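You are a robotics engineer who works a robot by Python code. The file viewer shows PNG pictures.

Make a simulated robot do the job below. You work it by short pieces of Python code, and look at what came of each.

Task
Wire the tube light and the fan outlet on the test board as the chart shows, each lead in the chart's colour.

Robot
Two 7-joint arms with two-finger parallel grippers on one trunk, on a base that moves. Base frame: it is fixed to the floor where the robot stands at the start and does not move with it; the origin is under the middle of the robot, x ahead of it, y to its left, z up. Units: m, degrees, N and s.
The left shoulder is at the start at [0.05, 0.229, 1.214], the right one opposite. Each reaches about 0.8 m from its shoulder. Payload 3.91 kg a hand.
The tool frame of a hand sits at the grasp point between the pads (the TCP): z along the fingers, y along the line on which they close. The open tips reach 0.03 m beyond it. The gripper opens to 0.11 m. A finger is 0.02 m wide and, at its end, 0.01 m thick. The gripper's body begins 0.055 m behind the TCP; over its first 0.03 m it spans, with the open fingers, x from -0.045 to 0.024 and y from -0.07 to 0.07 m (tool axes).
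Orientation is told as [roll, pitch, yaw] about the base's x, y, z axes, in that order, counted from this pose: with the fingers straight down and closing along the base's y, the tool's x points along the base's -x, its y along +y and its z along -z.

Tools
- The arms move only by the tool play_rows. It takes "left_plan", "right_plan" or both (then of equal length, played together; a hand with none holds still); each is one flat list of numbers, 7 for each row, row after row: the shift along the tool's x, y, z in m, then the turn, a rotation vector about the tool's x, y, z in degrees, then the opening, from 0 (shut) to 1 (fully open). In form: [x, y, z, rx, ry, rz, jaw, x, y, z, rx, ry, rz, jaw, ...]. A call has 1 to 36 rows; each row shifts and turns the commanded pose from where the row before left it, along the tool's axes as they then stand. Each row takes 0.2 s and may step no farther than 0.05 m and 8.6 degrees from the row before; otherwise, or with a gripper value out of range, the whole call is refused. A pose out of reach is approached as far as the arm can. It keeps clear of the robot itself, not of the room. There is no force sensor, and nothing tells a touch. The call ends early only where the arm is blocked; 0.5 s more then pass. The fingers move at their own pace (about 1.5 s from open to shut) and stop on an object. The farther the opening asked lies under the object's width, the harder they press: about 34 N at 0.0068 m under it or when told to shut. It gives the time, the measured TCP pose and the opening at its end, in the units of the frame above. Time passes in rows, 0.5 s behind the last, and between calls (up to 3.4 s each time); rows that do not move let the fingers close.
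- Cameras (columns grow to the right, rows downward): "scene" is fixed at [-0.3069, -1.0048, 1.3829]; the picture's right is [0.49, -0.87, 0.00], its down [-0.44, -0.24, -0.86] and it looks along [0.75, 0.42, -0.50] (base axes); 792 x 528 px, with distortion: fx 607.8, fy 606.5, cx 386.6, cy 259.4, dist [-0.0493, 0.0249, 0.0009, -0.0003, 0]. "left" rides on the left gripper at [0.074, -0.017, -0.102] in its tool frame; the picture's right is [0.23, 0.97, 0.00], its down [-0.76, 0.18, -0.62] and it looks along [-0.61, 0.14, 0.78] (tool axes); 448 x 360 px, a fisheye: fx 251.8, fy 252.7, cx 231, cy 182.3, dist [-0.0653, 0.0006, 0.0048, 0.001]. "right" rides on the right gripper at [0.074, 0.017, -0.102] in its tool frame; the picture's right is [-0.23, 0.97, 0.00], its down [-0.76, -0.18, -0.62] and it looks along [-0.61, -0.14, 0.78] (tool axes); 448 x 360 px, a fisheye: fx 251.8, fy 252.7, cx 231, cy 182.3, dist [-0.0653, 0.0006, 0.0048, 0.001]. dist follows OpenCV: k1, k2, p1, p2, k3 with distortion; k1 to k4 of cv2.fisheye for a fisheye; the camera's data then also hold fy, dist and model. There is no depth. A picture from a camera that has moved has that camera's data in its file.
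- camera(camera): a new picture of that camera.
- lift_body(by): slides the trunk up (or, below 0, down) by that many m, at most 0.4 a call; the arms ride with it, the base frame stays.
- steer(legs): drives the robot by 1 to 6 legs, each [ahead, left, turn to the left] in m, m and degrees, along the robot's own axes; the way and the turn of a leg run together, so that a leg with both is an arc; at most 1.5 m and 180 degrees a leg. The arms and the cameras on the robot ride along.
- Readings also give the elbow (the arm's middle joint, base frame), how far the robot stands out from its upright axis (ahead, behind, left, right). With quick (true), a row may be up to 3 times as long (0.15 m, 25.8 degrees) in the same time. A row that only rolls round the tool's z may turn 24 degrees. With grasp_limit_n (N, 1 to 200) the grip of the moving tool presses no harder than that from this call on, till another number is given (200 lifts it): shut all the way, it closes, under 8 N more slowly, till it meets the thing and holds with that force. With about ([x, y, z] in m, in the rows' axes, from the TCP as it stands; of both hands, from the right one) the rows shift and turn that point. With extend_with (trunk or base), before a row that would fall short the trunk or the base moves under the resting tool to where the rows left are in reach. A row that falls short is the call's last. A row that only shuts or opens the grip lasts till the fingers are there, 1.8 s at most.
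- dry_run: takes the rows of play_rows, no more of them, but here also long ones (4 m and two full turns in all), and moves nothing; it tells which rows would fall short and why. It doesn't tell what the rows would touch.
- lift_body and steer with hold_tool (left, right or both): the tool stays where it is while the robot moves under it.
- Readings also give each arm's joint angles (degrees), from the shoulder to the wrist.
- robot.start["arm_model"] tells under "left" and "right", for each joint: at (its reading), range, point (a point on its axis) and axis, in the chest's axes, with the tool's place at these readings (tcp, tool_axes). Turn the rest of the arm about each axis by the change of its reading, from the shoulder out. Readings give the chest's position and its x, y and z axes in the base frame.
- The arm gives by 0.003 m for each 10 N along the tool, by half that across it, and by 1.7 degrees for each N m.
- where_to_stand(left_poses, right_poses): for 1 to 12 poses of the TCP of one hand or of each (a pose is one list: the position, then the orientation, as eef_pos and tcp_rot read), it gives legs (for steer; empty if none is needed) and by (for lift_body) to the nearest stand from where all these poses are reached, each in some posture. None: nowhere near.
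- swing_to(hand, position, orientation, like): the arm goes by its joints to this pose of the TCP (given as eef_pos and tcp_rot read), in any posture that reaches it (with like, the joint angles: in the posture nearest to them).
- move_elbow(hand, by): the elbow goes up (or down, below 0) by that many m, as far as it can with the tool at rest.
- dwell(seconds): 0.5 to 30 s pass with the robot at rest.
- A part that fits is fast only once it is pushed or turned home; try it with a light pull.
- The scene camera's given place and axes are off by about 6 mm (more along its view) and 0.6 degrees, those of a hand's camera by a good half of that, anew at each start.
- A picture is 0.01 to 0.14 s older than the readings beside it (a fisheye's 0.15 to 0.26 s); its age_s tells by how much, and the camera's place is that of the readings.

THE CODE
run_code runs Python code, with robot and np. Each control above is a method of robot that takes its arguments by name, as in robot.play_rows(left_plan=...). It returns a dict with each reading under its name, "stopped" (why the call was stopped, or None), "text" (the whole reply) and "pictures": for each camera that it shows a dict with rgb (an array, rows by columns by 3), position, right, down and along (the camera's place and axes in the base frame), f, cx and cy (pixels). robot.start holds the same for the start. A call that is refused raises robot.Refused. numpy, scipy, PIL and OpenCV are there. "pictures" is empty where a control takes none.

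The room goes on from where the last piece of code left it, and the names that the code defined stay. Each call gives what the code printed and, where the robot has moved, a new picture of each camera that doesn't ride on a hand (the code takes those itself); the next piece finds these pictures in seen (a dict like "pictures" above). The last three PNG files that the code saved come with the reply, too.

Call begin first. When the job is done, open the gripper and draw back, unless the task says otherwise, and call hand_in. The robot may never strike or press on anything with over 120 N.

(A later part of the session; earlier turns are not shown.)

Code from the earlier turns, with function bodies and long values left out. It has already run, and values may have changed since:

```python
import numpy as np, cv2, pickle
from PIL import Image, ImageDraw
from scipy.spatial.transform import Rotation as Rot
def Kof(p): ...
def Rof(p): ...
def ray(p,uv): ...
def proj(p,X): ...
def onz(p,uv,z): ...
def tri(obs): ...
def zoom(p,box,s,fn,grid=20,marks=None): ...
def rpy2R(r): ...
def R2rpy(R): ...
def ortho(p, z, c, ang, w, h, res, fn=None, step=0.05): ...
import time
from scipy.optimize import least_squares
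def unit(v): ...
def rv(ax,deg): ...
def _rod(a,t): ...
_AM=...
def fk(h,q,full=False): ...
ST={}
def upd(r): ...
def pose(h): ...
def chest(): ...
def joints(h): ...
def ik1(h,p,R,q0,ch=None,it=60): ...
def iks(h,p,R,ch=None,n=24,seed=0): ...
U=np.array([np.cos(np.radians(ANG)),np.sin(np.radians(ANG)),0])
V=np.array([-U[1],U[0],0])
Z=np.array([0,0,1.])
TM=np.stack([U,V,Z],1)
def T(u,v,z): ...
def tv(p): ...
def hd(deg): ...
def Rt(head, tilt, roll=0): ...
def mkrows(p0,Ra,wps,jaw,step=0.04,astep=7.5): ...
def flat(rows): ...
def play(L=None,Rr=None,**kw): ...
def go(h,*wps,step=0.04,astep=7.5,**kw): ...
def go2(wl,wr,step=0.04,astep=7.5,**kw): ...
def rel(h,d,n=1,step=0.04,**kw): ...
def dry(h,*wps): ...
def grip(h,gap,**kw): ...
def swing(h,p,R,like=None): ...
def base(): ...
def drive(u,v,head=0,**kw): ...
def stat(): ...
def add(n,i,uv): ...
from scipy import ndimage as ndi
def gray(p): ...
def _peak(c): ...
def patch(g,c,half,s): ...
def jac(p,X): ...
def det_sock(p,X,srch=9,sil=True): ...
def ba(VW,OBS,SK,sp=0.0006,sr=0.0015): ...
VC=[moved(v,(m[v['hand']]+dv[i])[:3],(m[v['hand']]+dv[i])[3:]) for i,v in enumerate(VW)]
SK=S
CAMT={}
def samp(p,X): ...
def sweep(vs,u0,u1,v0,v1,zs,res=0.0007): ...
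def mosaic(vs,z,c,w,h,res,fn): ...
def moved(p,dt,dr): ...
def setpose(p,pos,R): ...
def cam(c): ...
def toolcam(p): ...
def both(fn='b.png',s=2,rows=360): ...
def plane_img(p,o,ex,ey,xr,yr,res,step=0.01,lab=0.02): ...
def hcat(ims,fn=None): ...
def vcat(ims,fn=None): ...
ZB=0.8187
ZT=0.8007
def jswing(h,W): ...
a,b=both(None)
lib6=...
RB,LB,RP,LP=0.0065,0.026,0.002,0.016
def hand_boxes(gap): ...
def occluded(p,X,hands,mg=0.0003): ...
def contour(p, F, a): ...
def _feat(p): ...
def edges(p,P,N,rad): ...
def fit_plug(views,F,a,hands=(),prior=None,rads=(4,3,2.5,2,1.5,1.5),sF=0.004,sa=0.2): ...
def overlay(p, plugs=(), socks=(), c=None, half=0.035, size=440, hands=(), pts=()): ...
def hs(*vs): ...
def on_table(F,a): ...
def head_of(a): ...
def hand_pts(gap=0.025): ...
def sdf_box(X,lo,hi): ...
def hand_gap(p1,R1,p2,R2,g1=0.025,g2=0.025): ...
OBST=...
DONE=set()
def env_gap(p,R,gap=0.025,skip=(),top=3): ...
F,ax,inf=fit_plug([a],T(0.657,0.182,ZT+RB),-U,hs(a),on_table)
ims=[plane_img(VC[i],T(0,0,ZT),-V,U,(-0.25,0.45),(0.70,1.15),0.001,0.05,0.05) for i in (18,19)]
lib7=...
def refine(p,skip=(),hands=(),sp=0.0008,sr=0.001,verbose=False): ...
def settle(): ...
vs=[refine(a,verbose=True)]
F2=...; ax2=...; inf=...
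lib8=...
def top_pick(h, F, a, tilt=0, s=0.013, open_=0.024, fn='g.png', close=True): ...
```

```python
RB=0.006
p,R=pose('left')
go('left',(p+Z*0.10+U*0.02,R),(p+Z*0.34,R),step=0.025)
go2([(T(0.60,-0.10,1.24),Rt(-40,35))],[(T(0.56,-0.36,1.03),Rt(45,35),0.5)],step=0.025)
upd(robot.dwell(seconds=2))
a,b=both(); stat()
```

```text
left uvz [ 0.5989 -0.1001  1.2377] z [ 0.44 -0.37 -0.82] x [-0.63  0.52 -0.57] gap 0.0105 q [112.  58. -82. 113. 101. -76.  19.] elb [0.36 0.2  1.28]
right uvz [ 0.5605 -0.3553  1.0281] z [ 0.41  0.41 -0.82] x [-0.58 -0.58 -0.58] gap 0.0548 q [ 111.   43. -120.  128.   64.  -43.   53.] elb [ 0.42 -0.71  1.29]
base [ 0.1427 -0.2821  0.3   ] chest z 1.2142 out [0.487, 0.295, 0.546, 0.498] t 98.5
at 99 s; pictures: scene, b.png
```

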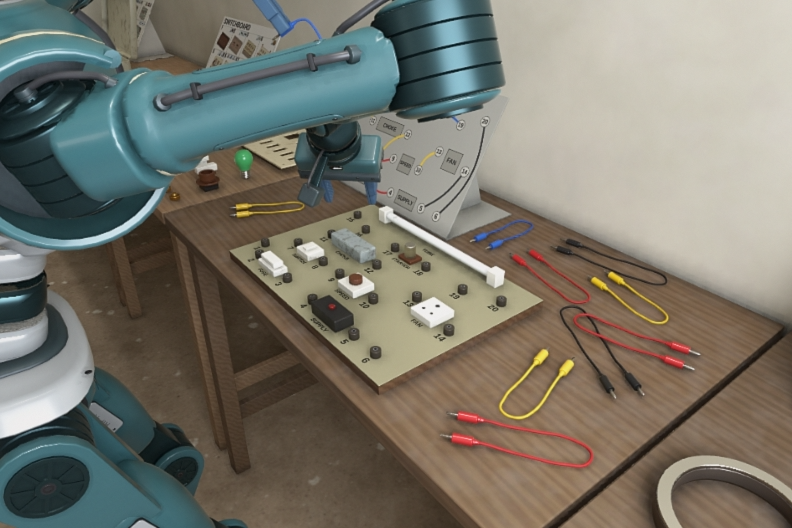

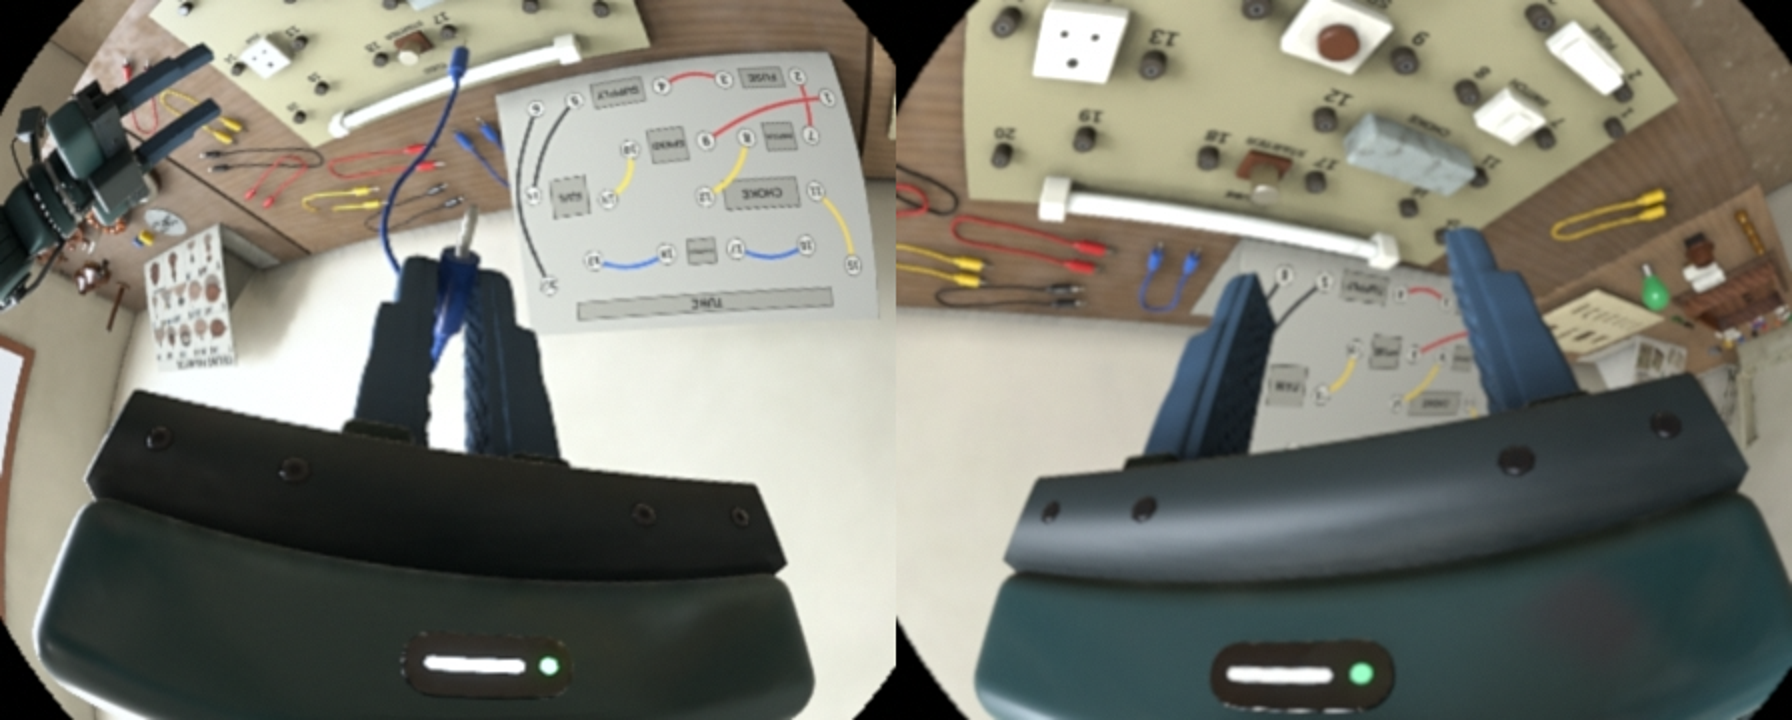

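```python
d=ray(a,(229,32)); print([tv(a['position']+d*t).round(3) for t in(0.2,0.25,0.3)])
go('right',(T(0.55,-0.36,1.12),Rt(45,35),0.8))
upd(robot.dwell(seconds=1))
a,b=both(rows=260); stat()
```

```text
[array([ 0.592, -0.112,  1.123]), array([ 0.616, -0.131,  1.084]), array([ 0.641, -0.151,  1.045])]
left uvz [ 0.5989 -0.1001  1.2377] z [ 0.44 -0.37 -0.82] x [-0.63  0.52 -0.58] gap 0.0105 q [112.  58. -82. 113. 101. -76.  19.] elb [0.36 0.2  1.28]
right uvz [ 0.5513 -0.362   1.1208] z [ 0.4   0.4  -0.82] x [-0.58 -0.58 -0.57] gap 0.0879 q [ 124.   46. -114.  129.   87.  -49.   42.] elb [ 0.38 -0.72  1.33]
base [ 0.1427 -0.2821  0.3   ] chest z 1.2143 out [0.487, 0.295, 0.546, 0.509] t 103.3
at 103 s; pictures: scene, b.png
```

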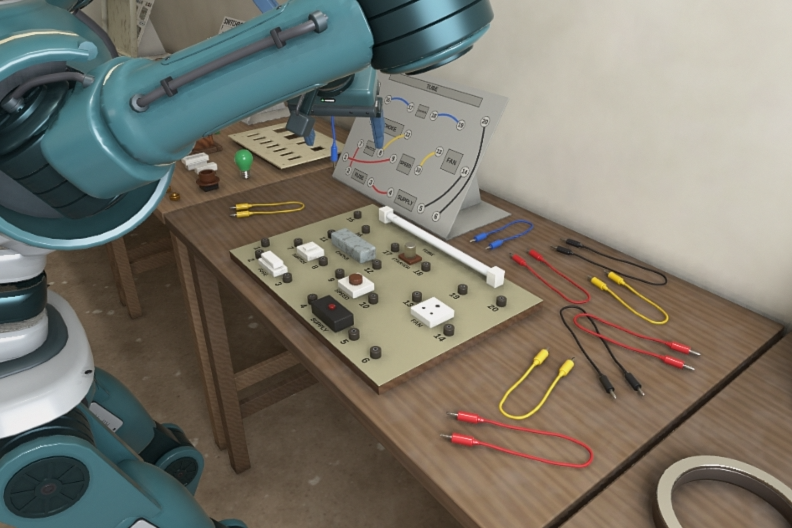

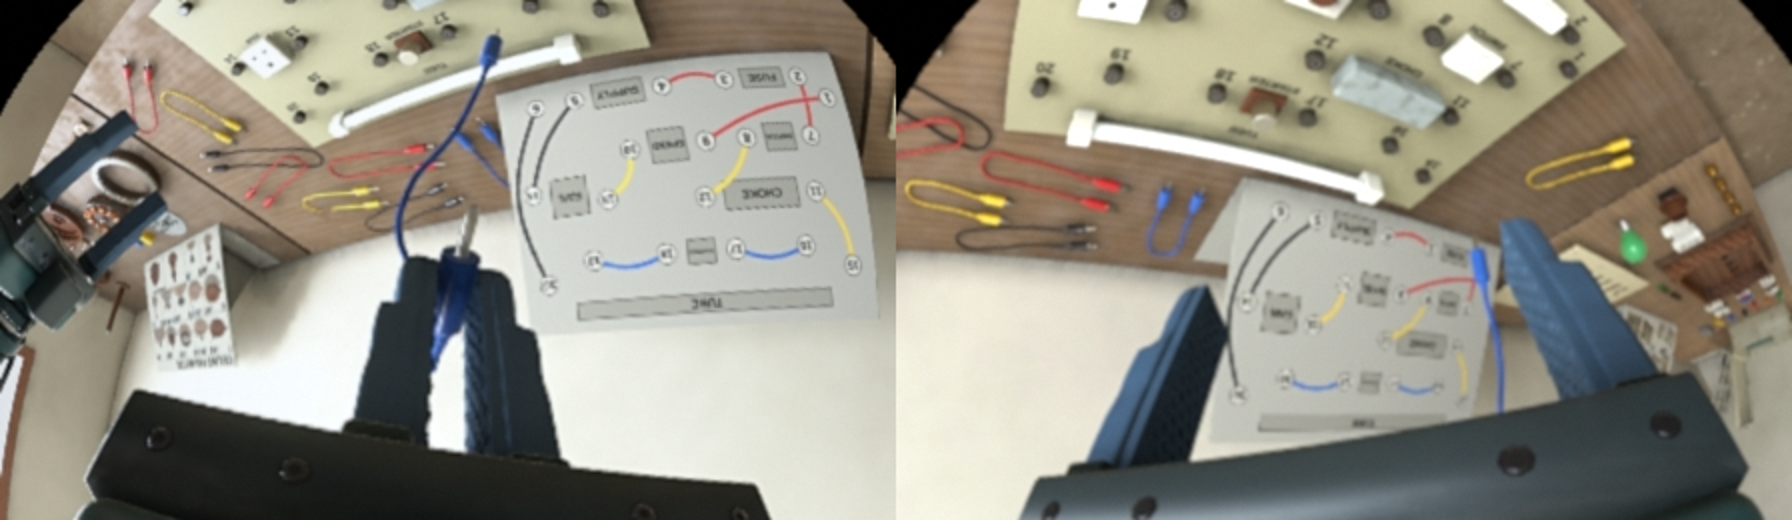

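```python
def cmask(p,col):
    f=p['rgb'].astype(np.float32); r,g,b=f[...,0],f[...,1],f[...,2]
    if col=='blue': return (b>1.9*r+8)&(b>1.35*g)&(b>50)
    if col=='red': return (r>1.9*g)&(r>1.7*b)&(r>70)
    if col=='yellow': return (b<0.55*g)&(r>0.95*g)&(r<1.45*g)&(g>70)
    if col=='black': return f.max(2)<60
def blob(p,col,box):
    m=cmask(p,col); M=np.zeros_like(m); M[box[1]:box[3],box[0]:box[2]]=m[box[1]:box[3],box[0]:box[2]]
    d=ndi.gaussian_filter(M.astype(np.float32),2.5); pk,s=_peak(d); return pk,s
for k in range(6):
    o=[]
    for j in range(5):
        r=upd(robot.dwell(seconds=0.5)); v=cam('right'); o.append(blob(v,'blue',(260,110,320,160))[0])
    print(ST['time'],np.array(o).round(1).tolist())
    robot.dwell(seconds=4)
```

```text
105.8 [[291.7, 134.3], [291.2, 131.4], [291.2, 131.2], [291.1, 131.2], [291.1, 131.2]]
112.4 [[291.2, 131.2], [291.2, 131.6], [291.2, 131.2], [291.2, 131.2], [291.2, 131.2]]
118.9 [[291.3, 131.5], [291.2, 131.2], [291.2, 131.4], [291.2, 131.2], [291.2, 130.8]]
125.5 [[291.2, 131.4], [291.2, 131.6], [291.2, 130.9], [291.2, 131.4], [291.2, 131.4]]
132.0 [[291.2, 131.2], [291.2, 131.2], [291.2, 131.2], [291.2, 131.2], [291.2, 131.2]]
138.6 [[291.1, 131.2], [291.3, 131.5], [291.1, 131.2], [291.2, 131.2], [291.2, 131.2]]
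at 143 s; pictures: scene
```

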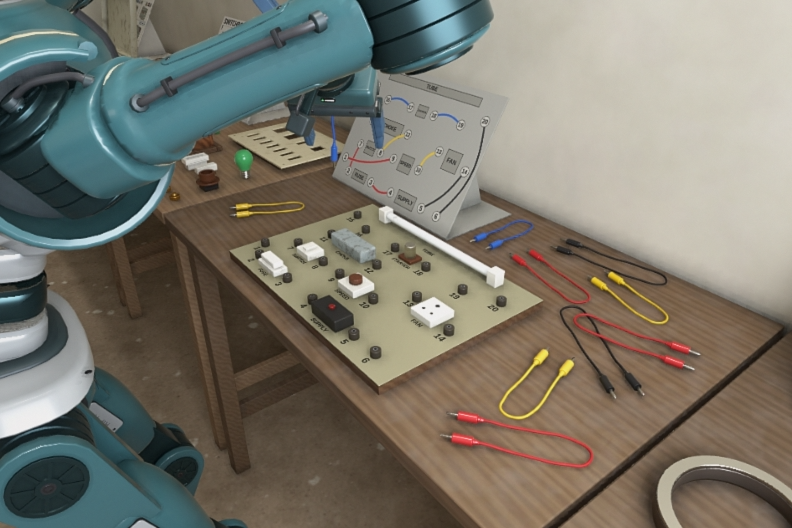

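```python
a,b=both(None)
pa=blob(a,'blue',(200,0,280,50))[0]; pb=blob(b,'blue',(260,110,320,160))[0]
X,e=tri([(a,pa),(b,pb)]); print(tv(X),e)
F,ax,inf=fit_plug([a,b],X-Z*0.013,-Z,hs(a,b),sa=0.4); print(tv(F),tv(ax),inf)
hcat([overlay(v,[(F,ax)],hands=hs(a,b),half=0.05) for v in (a,b)],'g.png');
```

```text
[ 0.6678 -0.1516  0.9977] [array([-0.2, -1.6]), array([-0.9,  1.3])]
[ 0.6681 -0.1483  0.9841] [ 0.0426  0.068  -0.9968] {'n': [39, 44], 'npin': [6, 12], 'sd': array([0.2276, 0.2249, 0.2461]), 'rms': 0.35904575078587436}
at 143 s; pictures: g.png
```

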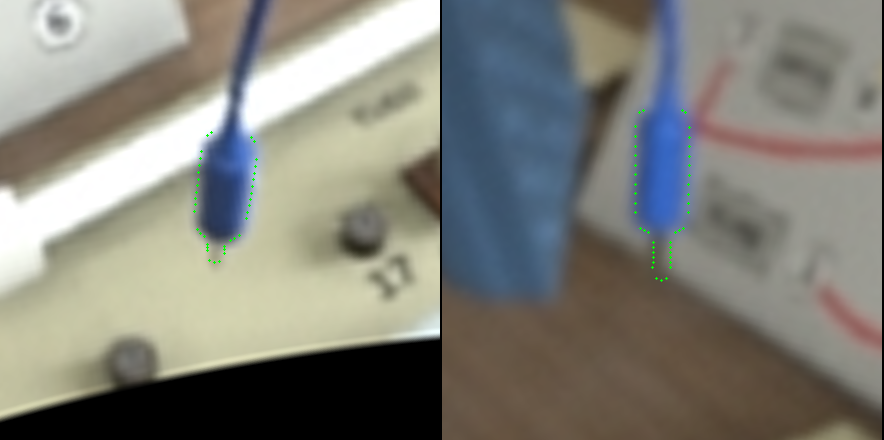

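```python
lib9=r'''
TH=35; FT=np.array([0.008,0,0.0375]); AT=np.array([np.sin(np.radians(TH)),0,np.cos(np.radians(TH))])
OTHER={'left':'right','right':'left'}
def align(a,b):
    c=np.cross(a,b); n=np.linalg.norm(c)
    return np.eye(3) if n<1e-9 else Rot.from_rotvec(c/n*np.arctan2(n,a@b)).as_matrix()
def grasp_pose(F,a,head):
    R=align(-Z,a)@Rt(head,TH); return F-R@FT,R
def nudge(h,d,Q=None,n=1,about=None,**kw):
    # shift by d (base axes) and turn by Q about the point 'about' (base frame)
    p,R=pose(h)
    if Q is None: return go(h,(p+d,None,None,n),**kw)
    c=p if about is None else about
    return go(h,(c+Q@(p-c)+d,Q@R,None,n),**kw)
def goto(h,p,R,v,n=2,jaw=None,**kw):
    # move so that the TCP as seen in view v gets to p, R
    p0,R0_=pose(h); return go(h,(p0+p-v['tcp'],R@v['R'].T@R0_,jaw,n),**kw)
'''
open('lib.py','a').write(lib9); exec(lib9)
pg,Rg=grasp_pose(F,ax,45)
print(hand_gap(pg,Rg,*pose('left')),env_gap(pg,Rg))
go('right',(pg-hd(45)*0.035,Rg,0.04/0.11),step=0.025)
settle(); a,b=both(None)
F,ax,inf=fit_plug([a,b],F,ax,hs(a,b),rads=(6,5,4,3,2,1.5,1.5)); print(tv(F),tv(ax),inf)
print(tv(b['tcp']-(pg-hd(45)*0.035)))
hcat([overlay(v,[(F,ax)],hands=hs(a,b),half=0.05) for v in (a,b)],'g.png');
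```

```text
0.0713090159227411 [(0.1432, 'choke'), (0.1531, 'switch'), (0.168, 'tube')]
[ 0.6668 -0.1475  0.9848] [-0.0056  0.1028 -0.9947] {'n': [39, 47], 'npin': [6, 14], 'sd': array([0.1828, 0.1407, 0.1009]), 'rms': 0.2782143408688744}
[-0.004   0.0023 -0.001 ]
at 145 s; pictures: scene, g.png
```

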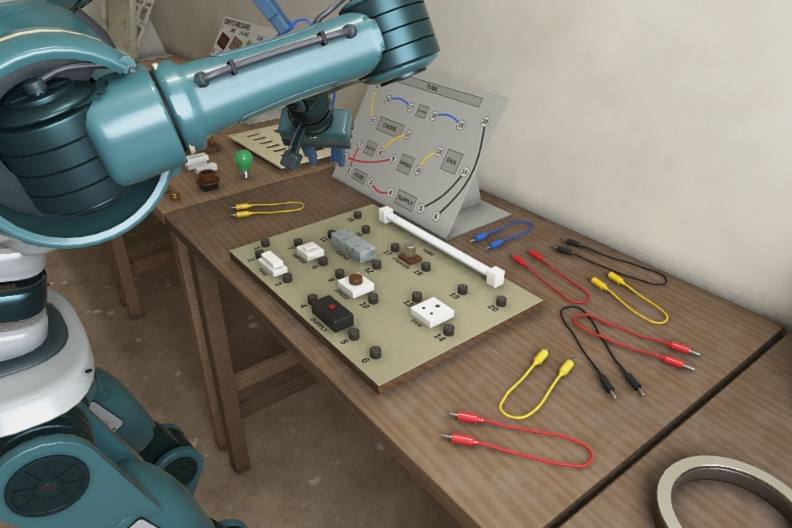

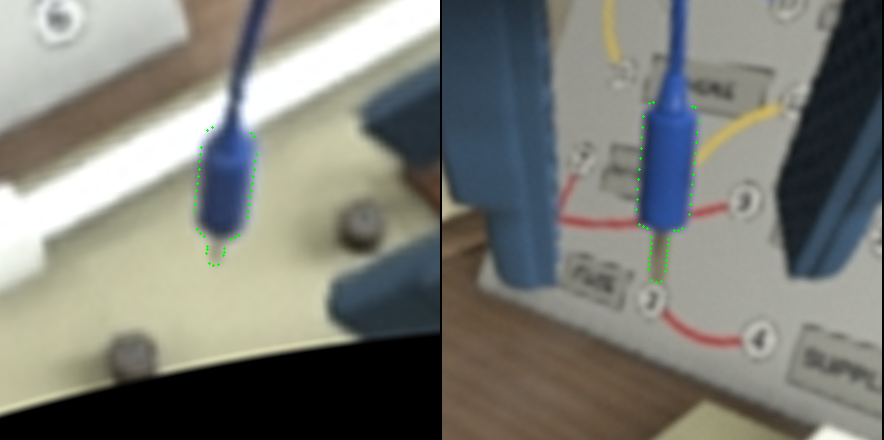

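```python
pg,Rg=grasp_pose(F,ax,45)
goto('right',pg,Rg,b,n=4,jaw=0.03/0.11)
settle(); a,b=both(None)
print('err',tv(b['tcp']-pg))
F,ax,inf=fit_plug([a,b],F,ax,hs(a,b)); print(tv(F),tv(ax),inf,'in tool',(F-b['tcp'])@b['R'],ax@b['R'])
ims=[overlay(v,[(F,ax)],hands=hs(a,b),half=0.04) for v in (a,b)]
pg,Rg=grasp_pose(F,ax,45)
goto('right',pg,Rg,b,n=2)
print(grip('right',0)); settle(); a,b=both(None)
print('err',tv(b['tcp']-pg))
def in_hand(v,sy=0.0004):
    def pr(F,a): return np.array([((F-v['tcp'])@v['R'])[1]/sy,(a@v['R'])[1]/0.02])
    return pr
F,ax,inf=fit_plug([a,b],F,ax,hs(a,b)); print(tv(F),tv(ax),inf,'in tool',(F-b['tcp'])@b['R'],ax@b['R'])
hcat(ims+[overlay(v,[(F,ax)],hands=hs(a,b),half=0.04) for v in (a,b)],'g.png');
```

```text
err [ 0.0013 -0.0001  0.0013]
[ 0.665 -0.147  0.985] [-0.0401  0.0815 -0.9959] {'n': [7, 45], 'npin': [0, 12], 'sd': array([0.4284, 0.3604, 0.1786]), 'rms': 0.34191651295276454} in tool [0.01   0.0026 0.0375] [0.6025 0.0088 0.7981]
0.0104
err [ 0.0008 -0.0004 -0.0004]
[ 0.6667 -0.1461  0.9857] [-0.0357  0.0644 -0.9973] {'n': [8, 21], 'npin': [1, 12], 'sd': array([0.3714, 0.3677, 0.2516]), 'rms': 0.3840367685662355} in tool [0.0061 0.0002 0.0376] [ 0.58   -0.0209  0.8144]
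at 149 s; pictures: scene, g.png
```

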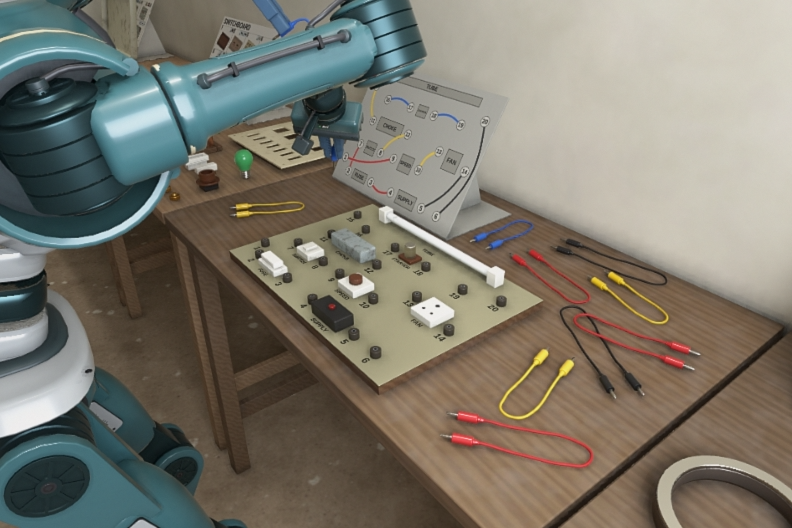

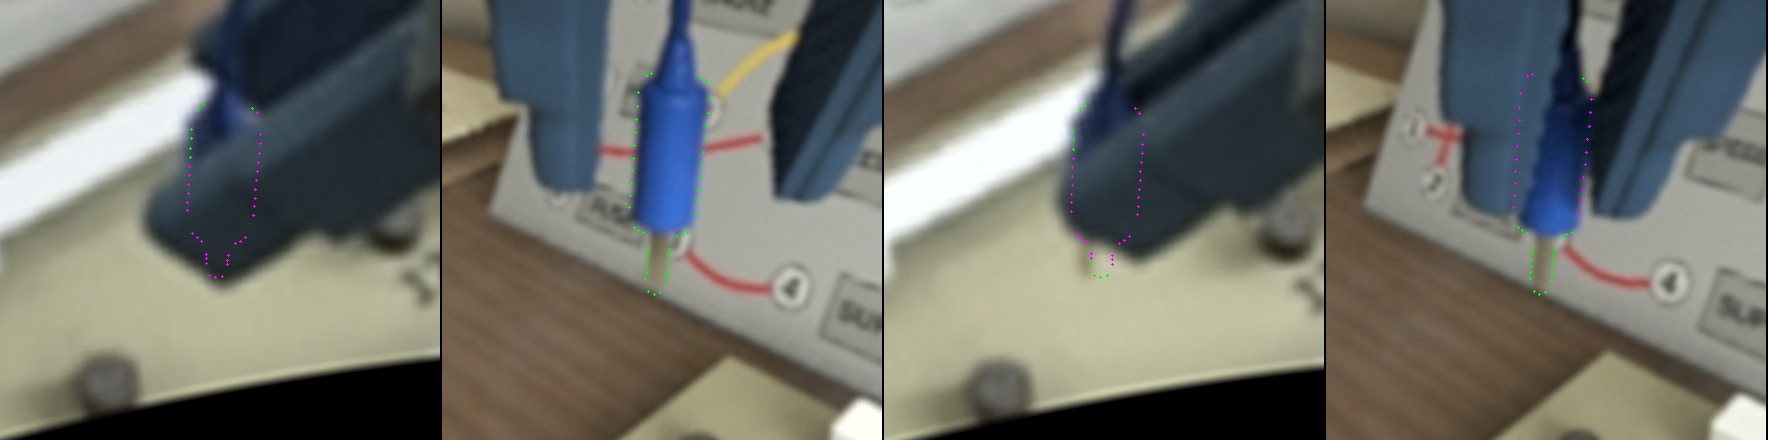

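```python
HELD={'right':(np.array([0.005,0,0.0385]),AT.copy()),'left':(np.array([0.013,0,0.026]),np.array([1.,0,0]))}
def pathgap(wl,wr,n=4):
    pl,Rl=pose('left');pr,Rr=pose('right'); o=[]
    for l,r in zip(wl,wr):
        for s in np.linspace(0,1,n+1)[1:]:
            def ip(p,R,w): return p+(w[0]-p)*s,R@Rot.from_rotvec(Rot.from_matrix(R.T@w[1]).as_rotvec()*s).as_matrix()
            A=ip(pl,Rl,l);B=ip(pr,Rr,r)
            o.append((hand_gap(*A,*B),np.linalg.norm(A[0]+A[1][:,2]*.02-B[0]-B[1][:,2]*.02),min(env_gap(*A)[0][0],env_gap(*B)[0][0])))
        pl,Rl=l[:2];pr,Rr=r[:2]
    o=np.array(o); return 'hands %.3f  span max %.3f env %.3f'%(o[:,0].min(),o[:,1].max(),o[:,2].min())
def sync(wl,wr,step=0.02,astep=6,**kw):
    pl,Rl=pose('left');pr,Rr=pose('right'); L=[];Rw=[]
    for l,r in zip(wl,wr):
        n=max(1,*[int(np.ceil(max(np.linalg.norm(w[0]-p)/step,np.degrees(Rot.from_matrix(R.T@w[1]).magnitude())/astep))) for p,R,w in((pl,Rl,l),(pr,Rr,r))])
        L.append((l[0],l[1],l[2] if len(l)>2 else None,n)); Rw.append((r[0],r[1],r[2] if len(r)>2 else None,n)); pl,Rl=l[:2];pr,Rr=r[:2]
    return go2(L,Rw,**kw)
wl=[(T(0.60,-0.11,1.16),Rt(-45,50)),(T(0.61,-0.15,1.09),Rt(-45,65)),(T(0.62,-0.205,1.045),Rt(-45,80))]
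wr=[(T(0.62,-0.26,1.07),Rt(45,35)),(T(0.60,-0.30,1.15),Rt(45,35)),(T(0.585,-0.28,1.22),Rt(45,35))]
print(pathgap(wl,wr)); print(dry('left',*wl),dry('right',*wr))
```

```text
hands 0.047  span max 0.204 env 0.118
every row is in reach every row is in reach
at 149 s; pictures: scene
```

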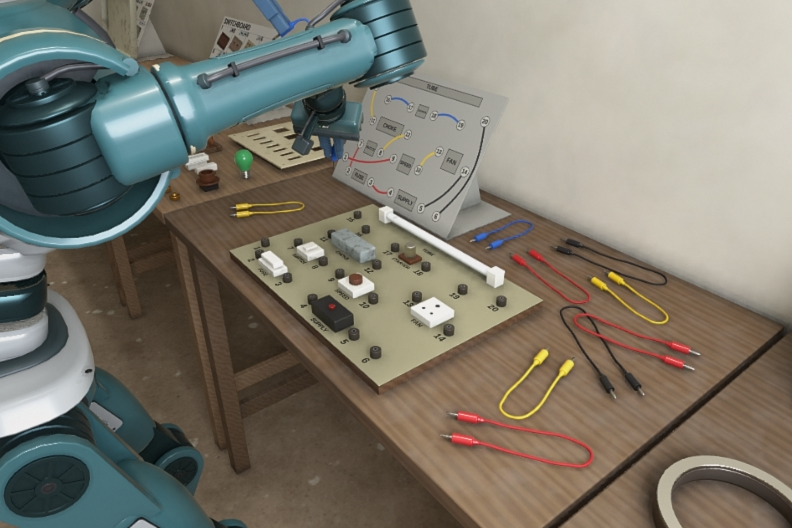

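```python
sync(wl,wr); settle(); a,b=both(rows=260); stat()
```

```text
left uvz [ 0.623  -0.2028  1.0463] z [ 0.7  -0.69 -0.18] x [-0.12  0.13 -0.98] gap 0.0105 q [ 49.  54. -70. 123.   1. -22.  63.] elb [0.34 0.19 1.09]
right uvz [ 0.5853 -0.2799  1.22  ] z [ 0.41  0.41 -0.82] x [-0.58 -0.58 -0.58] gap 0.0106 q [ 127.   30. -102.  109.  102.  -58.   37.] elb [ 0.42 -0.65  1.38]
base [ 0.1427 -0.2821  0.3   ] chest z 1.2126 out [0.514, 0.295, 0.534, 0.428] t 153.2
at 153 s; pictures: scene, b.png
```

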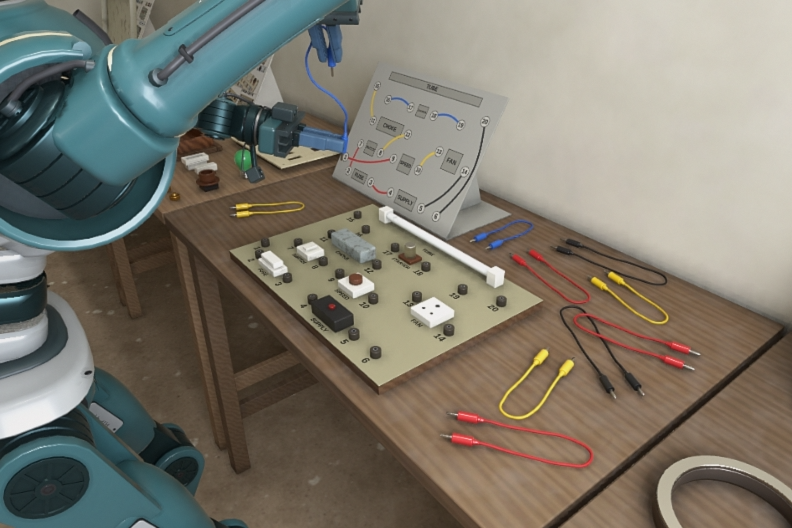

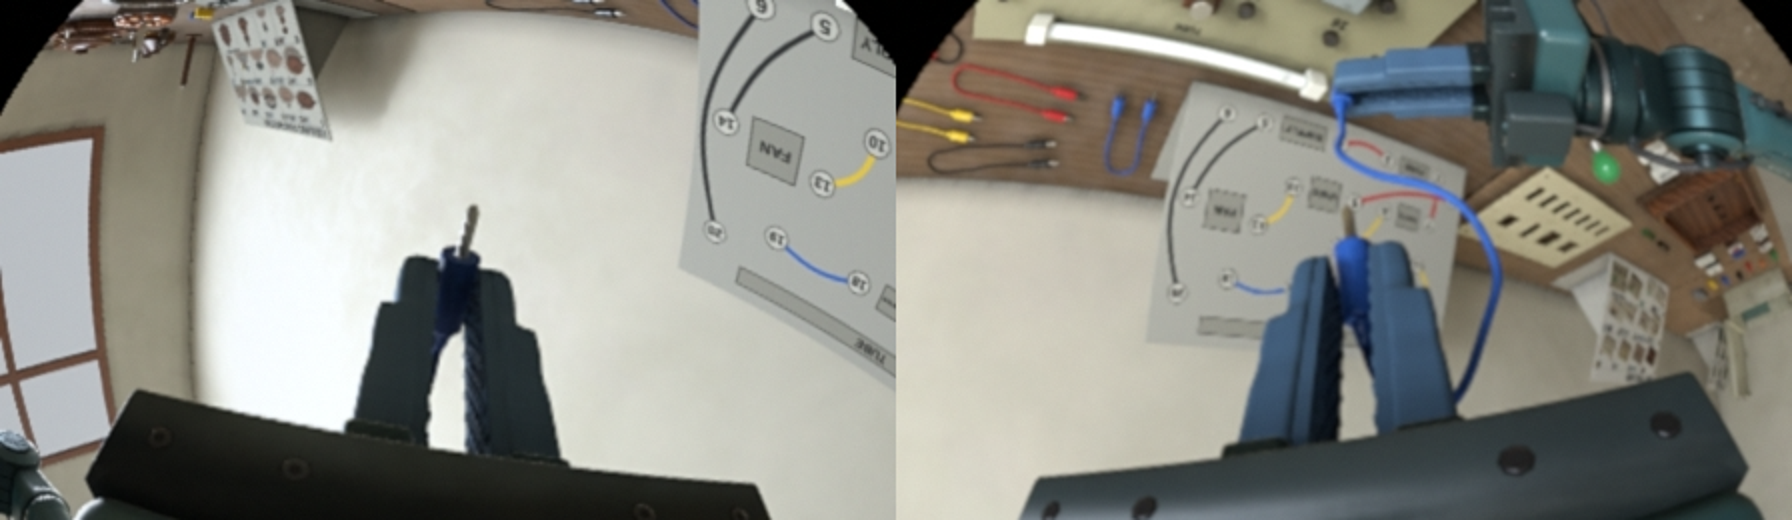

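```python
lib10=r'''
def plugness(p,col):
    f=p['rgb'].astype(np.float32)+6; r,g,b=f[...,0],f[...,1],f[...,2]
    if col=='blue': s=np.minimum(np.log(b/r)/0.9,np.log(b/g)/0.55); return np.clip((s-.45)/.5,0,1)
    if col=='red': s=np.log(r/np.maximum(g,b))/0.9; return np.clip((s-.45)/.45,0,1)
    if col=='yellow': s=np.log(np.minimum(g,r)/b)/0.9; return np.clip((s-.5)/.4,0,1)*(r<1.6*g)
    if col=='black':
        L=np.log(f.max(2)); bg=ndi.grey_closing(L,size=(35,35)); return np.clip((bg-L)/0.8,0,1)*np.clip((110-f.max(2))/40,0,1)
def find_hang(views,col,c,half=(0.06,0.06,0.07),res=0.002):
    ax=[np.arange(-h,h+1e-9,res) for h in half]; G=np.stack(np.meshgrid(*ax,indexing='ij'),-1).reshape(-1,3)+c; tot=[]
    for p in views:
        m=plugness(p,col); w=unit(c-p['position']); e=unit(np.cross(w,Z)); sz=np.sqrt(1-w[2]**2); ext=RB*abs(w[2])/sz
        def val(off):
            uv=proj(p,G+off); return ndi.map_coordinates(m,[uv[:,1],uv[:,0]],order=1)
        ins=np.mean([val(e*x+Z*z) for x in(-.004,.004) for z in(-.010,0,.010)],0)
        out=np.mean([val(e*x+Z*z) for x in(-.0095,.0095) for z in(-.008,.008)]+[val(-Z*(.018+ext)+e*x) for x in(-.004,0,.004)]+[val(Z*(.02+ext)+e*x) for x in(-.006,.006)],0)
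        tot.append(ins-out)
    tot=np.array(tot); s=tot.mean(0)+tot.min(0); k=s.argmax()
    return G[k]-Z*0.013,tot[:,k].round(2)
'''
open('lib.py','a').write(lib10); exec(lib10)
p,R=pose('left'); c=p+R[:,2]*0.026
grip('left',0.05)
go('left',(p-hd(-45)*0.06,R),(p-hd(-45)*0.07+Z*0.015,Rt(-45,35),0.7),step=0.02)
upd(robot.dwell(seconds=6)); a,b=both(rows=260)
F,s=find_hang([a,b],'blue',c); print(tv(c),tv(F),s)
F,ax,inf=fit_plug([a,b],F,-Z,hs(a,b),sa=0.4); print(tv(F),tv(ax),inf)
hcat([overlay(v,[(F,ax)],hands=hs(a,b),half=0.05) for v in (a,b)],'g.png');
```

```text
[ 0.6411 -0.2208  1.0417] [ 0.5968 -0.2293  1.0107] [0.49 0.83]
[ 0.5976 -0.2281  1.012 ] [-0.1308 -0.0389 -0.9906] {'n': [37, 29], 'npin': [8, 0], 'sd': array([0.342 , 0.3632, 0.2466]), 'rms': 0.7155041342671243}
at 163 s; pictures: scene, b.png, g.png
```

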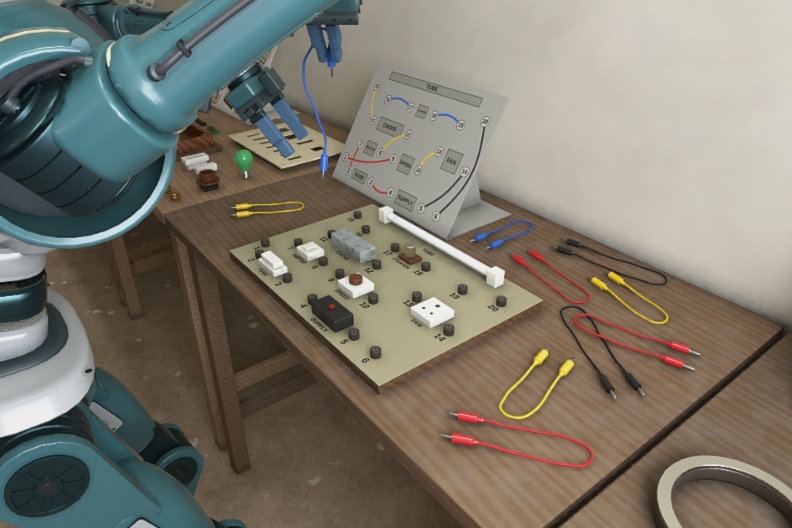

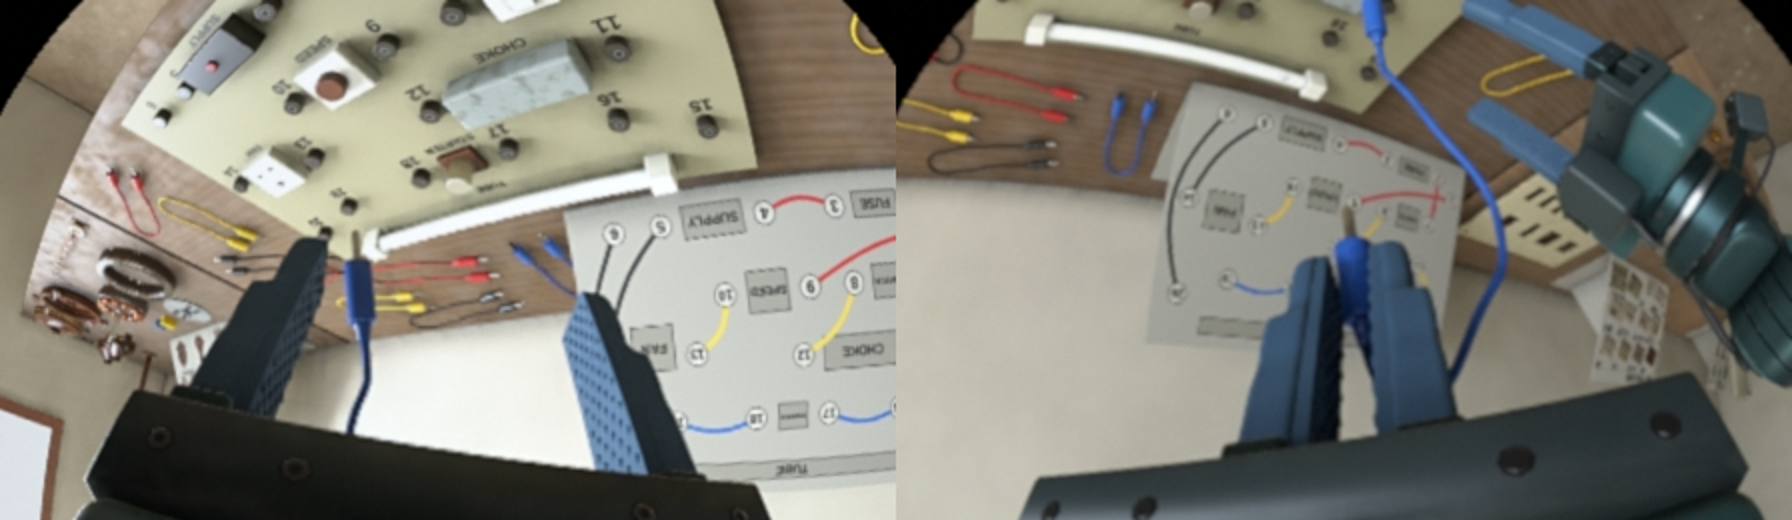

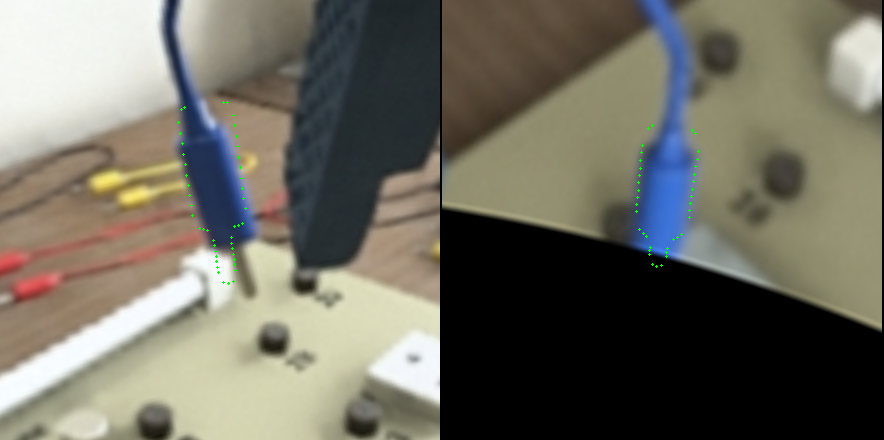

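```python
lib11=r'''
def _score(views,maps,C,A):
    tot=[]
    for p,m in zip(views,maps):
        w=C-p['position']; w/=np.linalg.norm(w,axis=1)[:,None]; e=np.cross(w,A); sz=np.linalg.norm(e,axis=1)[:,None]; e/=sz; ext=RB*np.abs((w*A).sum(1))[:,None]/sz
        def val(x,s):
            uv=proj(p,C+e*x+A*s); return ndi.map_coordinates(m,[uv[:,1],uv[:,0]],order=1,cval=0.35)
        ins=np.mean([val(x,s) for x in(-.004,.004) for s in(-.011,-.004,.004,.011)]+[val(0,-.018-ext)],0)
        out=np.mean([val(x,s) for x in(-.0085,.0085) for s in(-.011,0,.011)]+[val(x,.016+ext) for x in(-.0045,.0045)]+[val(x,-.018-ext) for x in(-.006,.006)],0)
        tot.append(ins-out)
    return np.array(tot)
def smooth_maps(views,col):
    out=[]
    for p in views:
        m=plugness(p,col)
        if 'hand' in p:
            q=toolcam(p); yy,xx=np.mgrid[0:360:2,0:448:2]; X=q['position']+ray(q,np.c_[xx.ravel(),yy.ravel()])*0.3
            oc=occluded(q,X,[(np.zeros(3),np.eye(3),p['gap'])],0.0005).reshape(180,224); oc=cv2.resize(oc.astype(np.uint8),(448,360))>0
            m=np.where(oc,0.3,m)
        out.append(ndi.gaussian_filter(m,0.7))
    return out
def find_hang(views,col,c,half=(0.07,0.07,0.07),res=0.003,a0=-Z,sa=0.25):
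    maps=smooth_maps(views,col); rs=np.random.RandomState(0)
    ax=[np.arange(-h,h+1e-9,res) for h in half]; G=np.stack(np.meshgrid(*ax,indexing='ij'),-1).reshape(-1,3)+c
    def sc(C,A): t=_score(views,maps,C,A); return t.mean(0)+0.5*t.min(0)
    s=sc(G,np.tile(a0,(len(G),1))); k=np.argsort(-s)[:100]; C=G[k];A=np.tile(a0,(len(k),1))
    for sp,st in((.004,sa),(.003,sa*.5),(.0015,.06),(.0007,.03),(.0004,.015)):
        C=np.repeat(C,60,0)+rs.randn(len(C)*60,3)*sp; A=np.repeat(A,60,0)+rs.randn(len(C),3)*st; A/=np.linalg.norm(A,axis=1)[:,None]
        s=sc(C,A); k=np.argsort(-s)[:80]; C=C[k];A=A[k]
    C=C[:20].mean(0);A=unit(A[:20].mean(0))
    return C+A*0.013,A,_score(views,maps,C[None],A[None])[:,0].round(2)
'''
open('lib.py','a').write(lib11); exec(lib11)
F,ax,s=find_hang([a,b],'blue',c); print(tv(F),tv(ax),s)
vs=[]
for hh in(-15,-75):
    pg,Rg=grasp_pose(F,-Z,hh); w=(pg-hd(hh)*0.045+Z*0.0,Rg,0.7); print(hand_gap(*w[:2],*pose('right')))
    go('left',w,step=0.025); settle(); vs.append(cam('left'))
vs.append(cam('right'))
F,ax,s=find_hang(vs,'blue',F+Z*0.013,(0.02,)*3); print(tv(F),tv(ax),s)
F,ax,inf=fit_plug(vs,F,ax,hs(vs[-1]),rads=(3,2,1.5,1.5)); print(tv(F),tv(ax),inf)
hcat([overlay(v,[(F,ax)],hands=hs(v),half=0.05) for v in vs],'g.png');
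```

```text
[ 0.595  -0.2297  1.007 ] [-0.2478 -0.1385 -0.9588] [0.66 0.75]
0.05480781240175535
0.10569225955466316
[ 0.5944 -0.2313  1.007 ] [-0.2527 -0.1694 -0.9526] [0.54 0.61 0.74]
[ 0.5943 -0.2307  1.0068] [-0.2634 -0.139  -0.9546] {'n': [46, 47, 23], 'npin': [13, 14, 0], 'sd': array([0.1814, 0.1425, 0.1036]), 'rms': 0.4052178033472394}
at 167 s; pictures: scene, g.png
```

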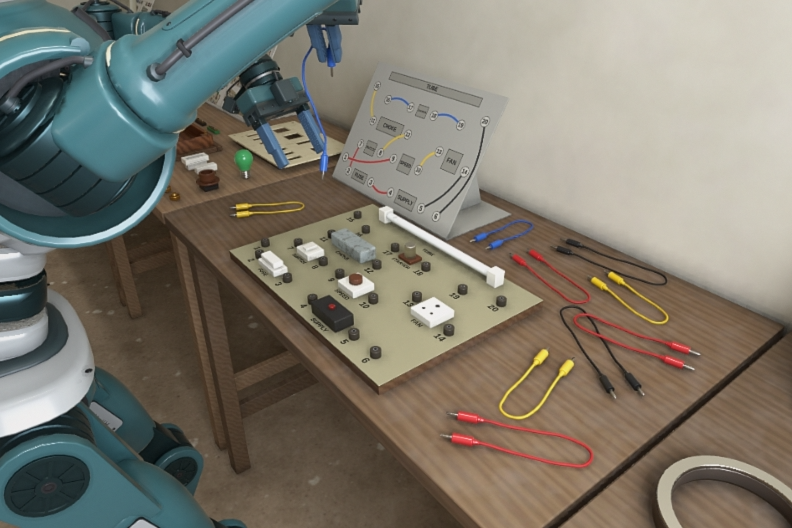

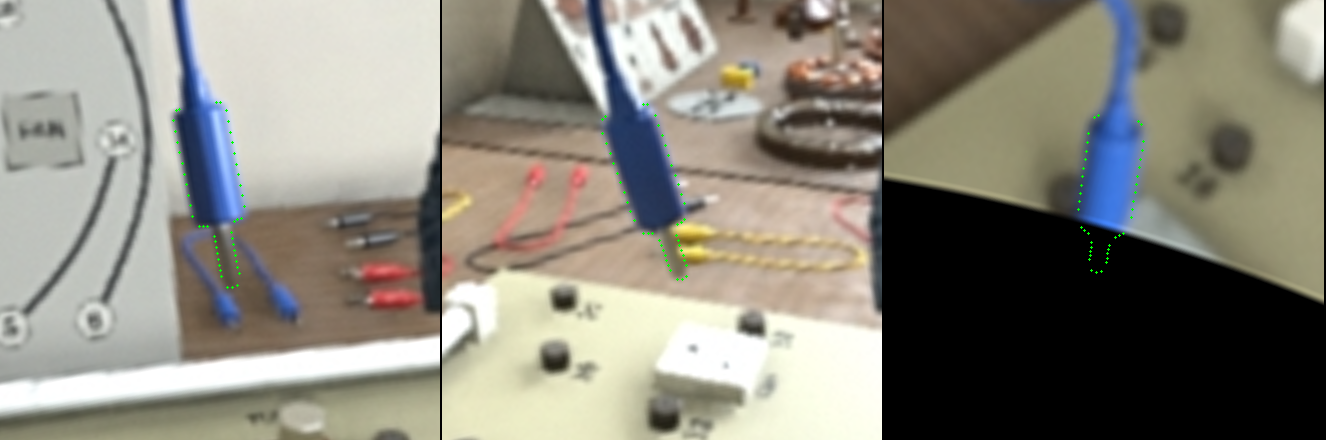

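```python
lib12=r'''
def air_grasp(h,F,a,head,fn='g.png'):
    pg,Rg=grasp_pose(F,a,head); fw=unit(Rg[:,2]-a*(Rg[:,2]@a))
    g=hand_gap(pg,Rg,*pose(OTHER[h])); print('gap to other hand %.3f'%g,env_gap(pg,Rg,top=1))
    if g<0.012: print('too near'); return False
    if not go(h,(pg-fw*0.035,Rg,0.036/0.11),step=0.025): return False
    settle(); v=cam(h); ims=[overlay(v,[(F,a)],hands=hs(v),size=360)]
    goto(h,pg,Rg,v,n=4); settle(); v=cam(h); ims.append(overlay(v,[(F,a)],hands=hs(v),size=360))
    e=(v['tcp']-pg)
    if np.linalg.norm(e)>0.0012: goto(h,pg,Rg,v,n=1)
    gp=grip(h,0); v=cam(h); ims.append(overlay(v,[(F,a)],hands=hs(v),size=360))
    HELD[h]=((F-v['tcp'])@v['R']*[1,0,1],unit((a@v['R'])*[1,0,1])); print('err',(tv(e)*1000).round(1),'gap',gp,'held',HELD[h])
    hcat(ims,fn); return 0.009<gp<0.0125
def held(h,v=None):
    p,R=(v['tcp'],v['R']) if v else pose(h); return p+R@HELD[h][0],R@HELD[h][1]
def ins_pose(h,S,head,dz):
    # TCP pose with the held plug upright, its pin tip dz above point S
    R=Rt(head,TH); R=align(R@HELD[h][1],-Z)@R; return S+Z*(dz+LP)-R@HELD[h][0],R
'''
open('lib.py','a').write(lib12); exec(lib12)
print(air_grasp('left',F,ax,-45))
```

```text
gap to other hand 0.033 [(0.1646, 'choke')]
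err [-0.  -2.3 -0.4] gap 0.0105 held (array([ 0.0078, -0.    ,  0.0377]), array([0.5742, 0.    , 0.8187]))
True
at 172 s; pictures: scene, g.png
```

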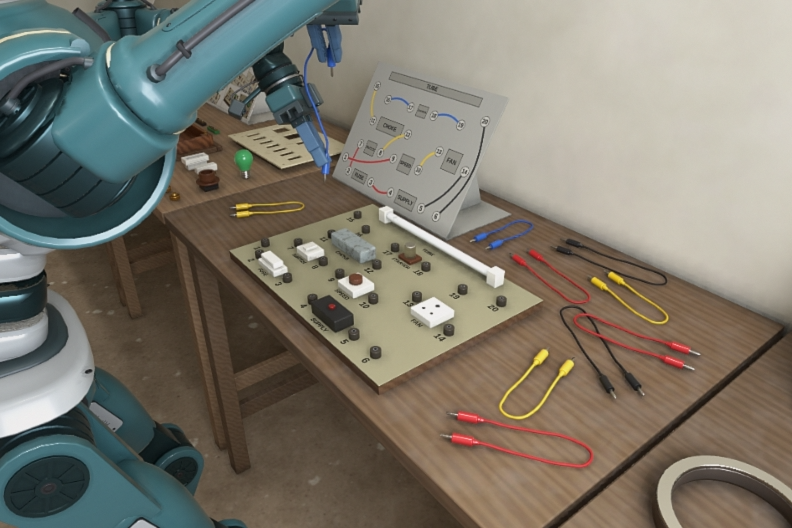

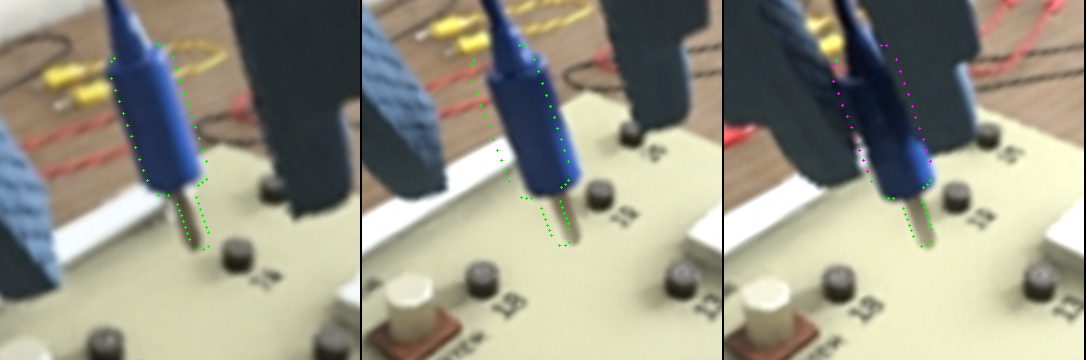

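```python
lib13=r'''
_HP={}
def hand_pts(gap=0.025):
    gap=round(gap,3)
    if gap not in _HP:
        B=[([-.01,-gap/2-.011,.003],[.01,gap/2+.011,.03]),([-.011,-gap/2-.018,-.055],[.011,gap/2+.018,.003]),([-.026,-.08,-.118],[.026,.08,-.055]),([-.047,-.035,-.11],[-.026,.035,-.055]),([-.042,-.042,-.24],[.042,.042,-.118]),([.026,-.04,-.14],[.102,.04,-.095])]
        P=[]
        for lo,hi in B:
            ax=[np.linspace(l,h,max(2,int((h-l)/0.014)+1)) for l,h in zip(lo,hi)]
            G=np.stack(np.meshgrid(*ax),-1).reshape(-1,3); s=((G==np.array(lo))|(G==np.array(hi))).any(1); P.append(G[s])
        _HP[gap]=(np.concatenate(P),B)
    return _HP[gap]
_PC={}
def vcam(h,p,R):
    if h not in _PC: _PC[h]=cam(h)
    t,Rc=CAMT[h]; return setpose(_PC[h],p+R@t,R@Rc)
def plan_watch(o,S,pi,Ri,holding=True,span=0.14,n=2500,seed=0,envmin=0.03,side=None):
    h=OTHER[o]; rs=np.random.RandomState(seed); sg=1 if o=='right' else -1; ci=vcam(h,pi,Ri)['position']; di=unit((S-ci)*[1,1,0]); gap=0.012 if holding else 0.03
    pts=np.array([S,S+Z*0.012,S+Z*0.024]); C=[]
    for k in range(n):
        head=sg*rs.uniform(-25,95); tilt=rs.uniform(15,40); az=rs.uniform(-180,180); r=rs.uniform(0.05,span if holding else 0.16); z=rs.uniform(0.885,0.96)
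        R=Rt(head,tilt); g=S+hd(az)*r; g[2]=z; p=g-R[:,2]*0.025
        v=vcam(o,p,R); d=S-v['position']; D=np.linalg.norm(d); el=np.degrees(np.arcsin(-d[2]/D))
        if el>50 or el<20: continue
        cs=abs(unit(d*[1,1,0])@di)
        if cs>0.6: continue
        uv=proj(v,pts)
        if uv[:,0].min()<45 or uv[:,0].max()>405 or uv[:,1].min()<25 or np.hypot(uv[:,0]-231,uv[:,1]-182).max()>205: continue
        if occluded(v,pts,[(p,R,gap+0.004)],0.006).any() or occluded(v,pts[:2],[(pi,Ri,0.012)],0.001).any(): continue
        if holding:
            tip=p+R@(FT+AT*0.012)
            if np.linalg.norm(proj(v,pts)-proj(v,tip),axis=1).min()<28: continue
        C.append((D+0.06*cs+0.001*abs(el-33)+0.0002*abs(head-sg*40),p,R,head,tilt,D,el,cs))
    C.sort(key=lambda t:t[0])
    for c in C:
        p,R=c[1:3]
        if env_gap(p,R,gap)[0][0]<envmin: continue
        if min(hand_gap(p,R,pi,Ri),hand_gap(p,R,pi-Z*0.025,Ri),hand_gap(p,R,pi+Z*0.03,Ri))<0.025: continue
        q,e,el=ik1(o,p,R,joints(o)); rng=_AM[o]['rng']
        if e>1e-3 or np.minimum(q-rng[:,0],rng[:,1]-q).min()<5: continue
        print('watch',tv(p).round(3),'head %.0f tilt %.0f D %.3f el %.0f cos %.2f'%c[3:]); return p,R
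    print('no watch pose',len(C))
def measure(h,n,fn='g.png',sF=0.002,sa=0.05,rads=(3,2.5,2,1.5,1.5),update=True,half=0.028):
    o=OTHER[h]; v=cam(h); w=cam(o); H=hs(v,w)
    v=refine(v,hands=H); w=refine(w,hands=H); H=hs(v,w)
    F,a=held(h,v)
    def pr(F,a): return np.array([(((F-v['tcp'])@v['R'])[1]-HELD[h][0][1])/0.001,((a@v['R'])[1]-HELD[h][1][1])/0.015])
    F,a,inf=fit_plug([v,w],F,a,H,pr,rads=rads,sF=sF,sa=sa)
    tip=F+a*LP; e=tip-SK[n]
    if update: HELD[h]=((F-v['tcp'])@v['R'],a@v['R'])
    print('tip-socket mm',(tv(e)*1000).round(2),'lean deg',np.degrees(tv(a)[:2]).round(1),'| sd',inf['sd'].round(2),'n',inf['n'],inf['npin'],'rms %.2f'%inf['rms'],'| sock',v['socks'].get(n),w['socks'].get(n),len(v['socks']),len(w['socks']),'| held',(((F-v['tcp'])@v['R'])*1000).round(1),(a@v['R']).round(3))
    c=SK[n]+Z*0.012; foot=np.array([tip[0],tip[1],SK[n][2]])
    ims=[overlay(x,[(F,a)],[SK[n]],c=c,half=half,hands=H,size=400,pts=[foot]) for x in(v,w)]
    if fn: hcat(ims,fn)
    return dict(F=F,a=a,tip=tip,e=e,v=v,w=w,ims=ims,inf=inf)
'''
open('lib.py','a').write(lib13); exec(lib13)
pi,Ri=ins_pose('left',SK[16],-45,0.010)
print(env_gap(pi-Z*0.026,Ri))
t=time.time(); pw,Rw=plan_watch('right',SK[16],pi,Ri); print(time.time()-t)
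wl=[(T(0.64,-0.17,1.03),Rt(-45,35)),(pi+Z*0.07,Ri),(pi,Ri)]
wr=[(T(0.63,-0.30,1.13),Rt(45,35)),(pw+Z*0.07,Rw),(pw,Rw)]
print(pathgap(wl,wr)); print(dry('left',*wl),dry('right',*wr))
```

```text
[(0.0139, 'choke'), (0.0174, 'board'), (0.0269, 'tube')]
watch [ 0.763 -0.248  0.914] head 46 tilt 31 D 0.218 el 38 cos 0.33
3.4106364250183105
hands 0.026  span max 0.171 env 0.028
every row is in reach every row is in reach
at 172 s; pictures: scene
```

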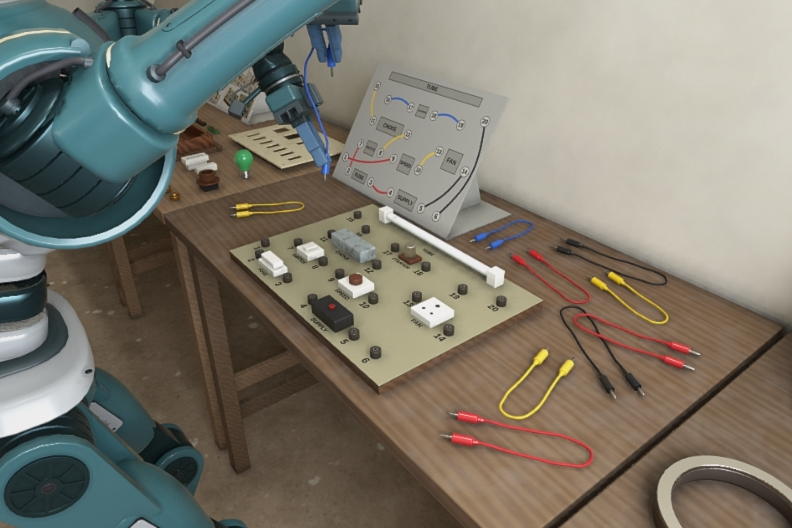

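```python
pw=pw+Z*0.008
sync(wl[:2],wr[:2]); settle()
sync([(pi+Z*0.003,Ri)],[(pw,Rw)]); settle()
M=measure('left',16,sF=0.003,sa=0.08,rads=(5,4,3,2,1.5,1.5))
Image.fromarray(np.hstack([M['v']['rgb'],M['w']['rgb']])[:260]).resize((1792,520),Image.BICUBIC).save('b.png')
```

```text
tip-socket mm [ 3.08 -1.8   9.15] lean deg [-0.2  0.6] | sd [0.18 0.18 0.14] n [25, 30] [12, 9] rms 0.29 | sock 0.17 0.05 3 3 | held [ 6.8 -0.4 41.8] [0.586 0.001 0.81 ]
at 178 s; pictures: scene, g.png, b.png
```

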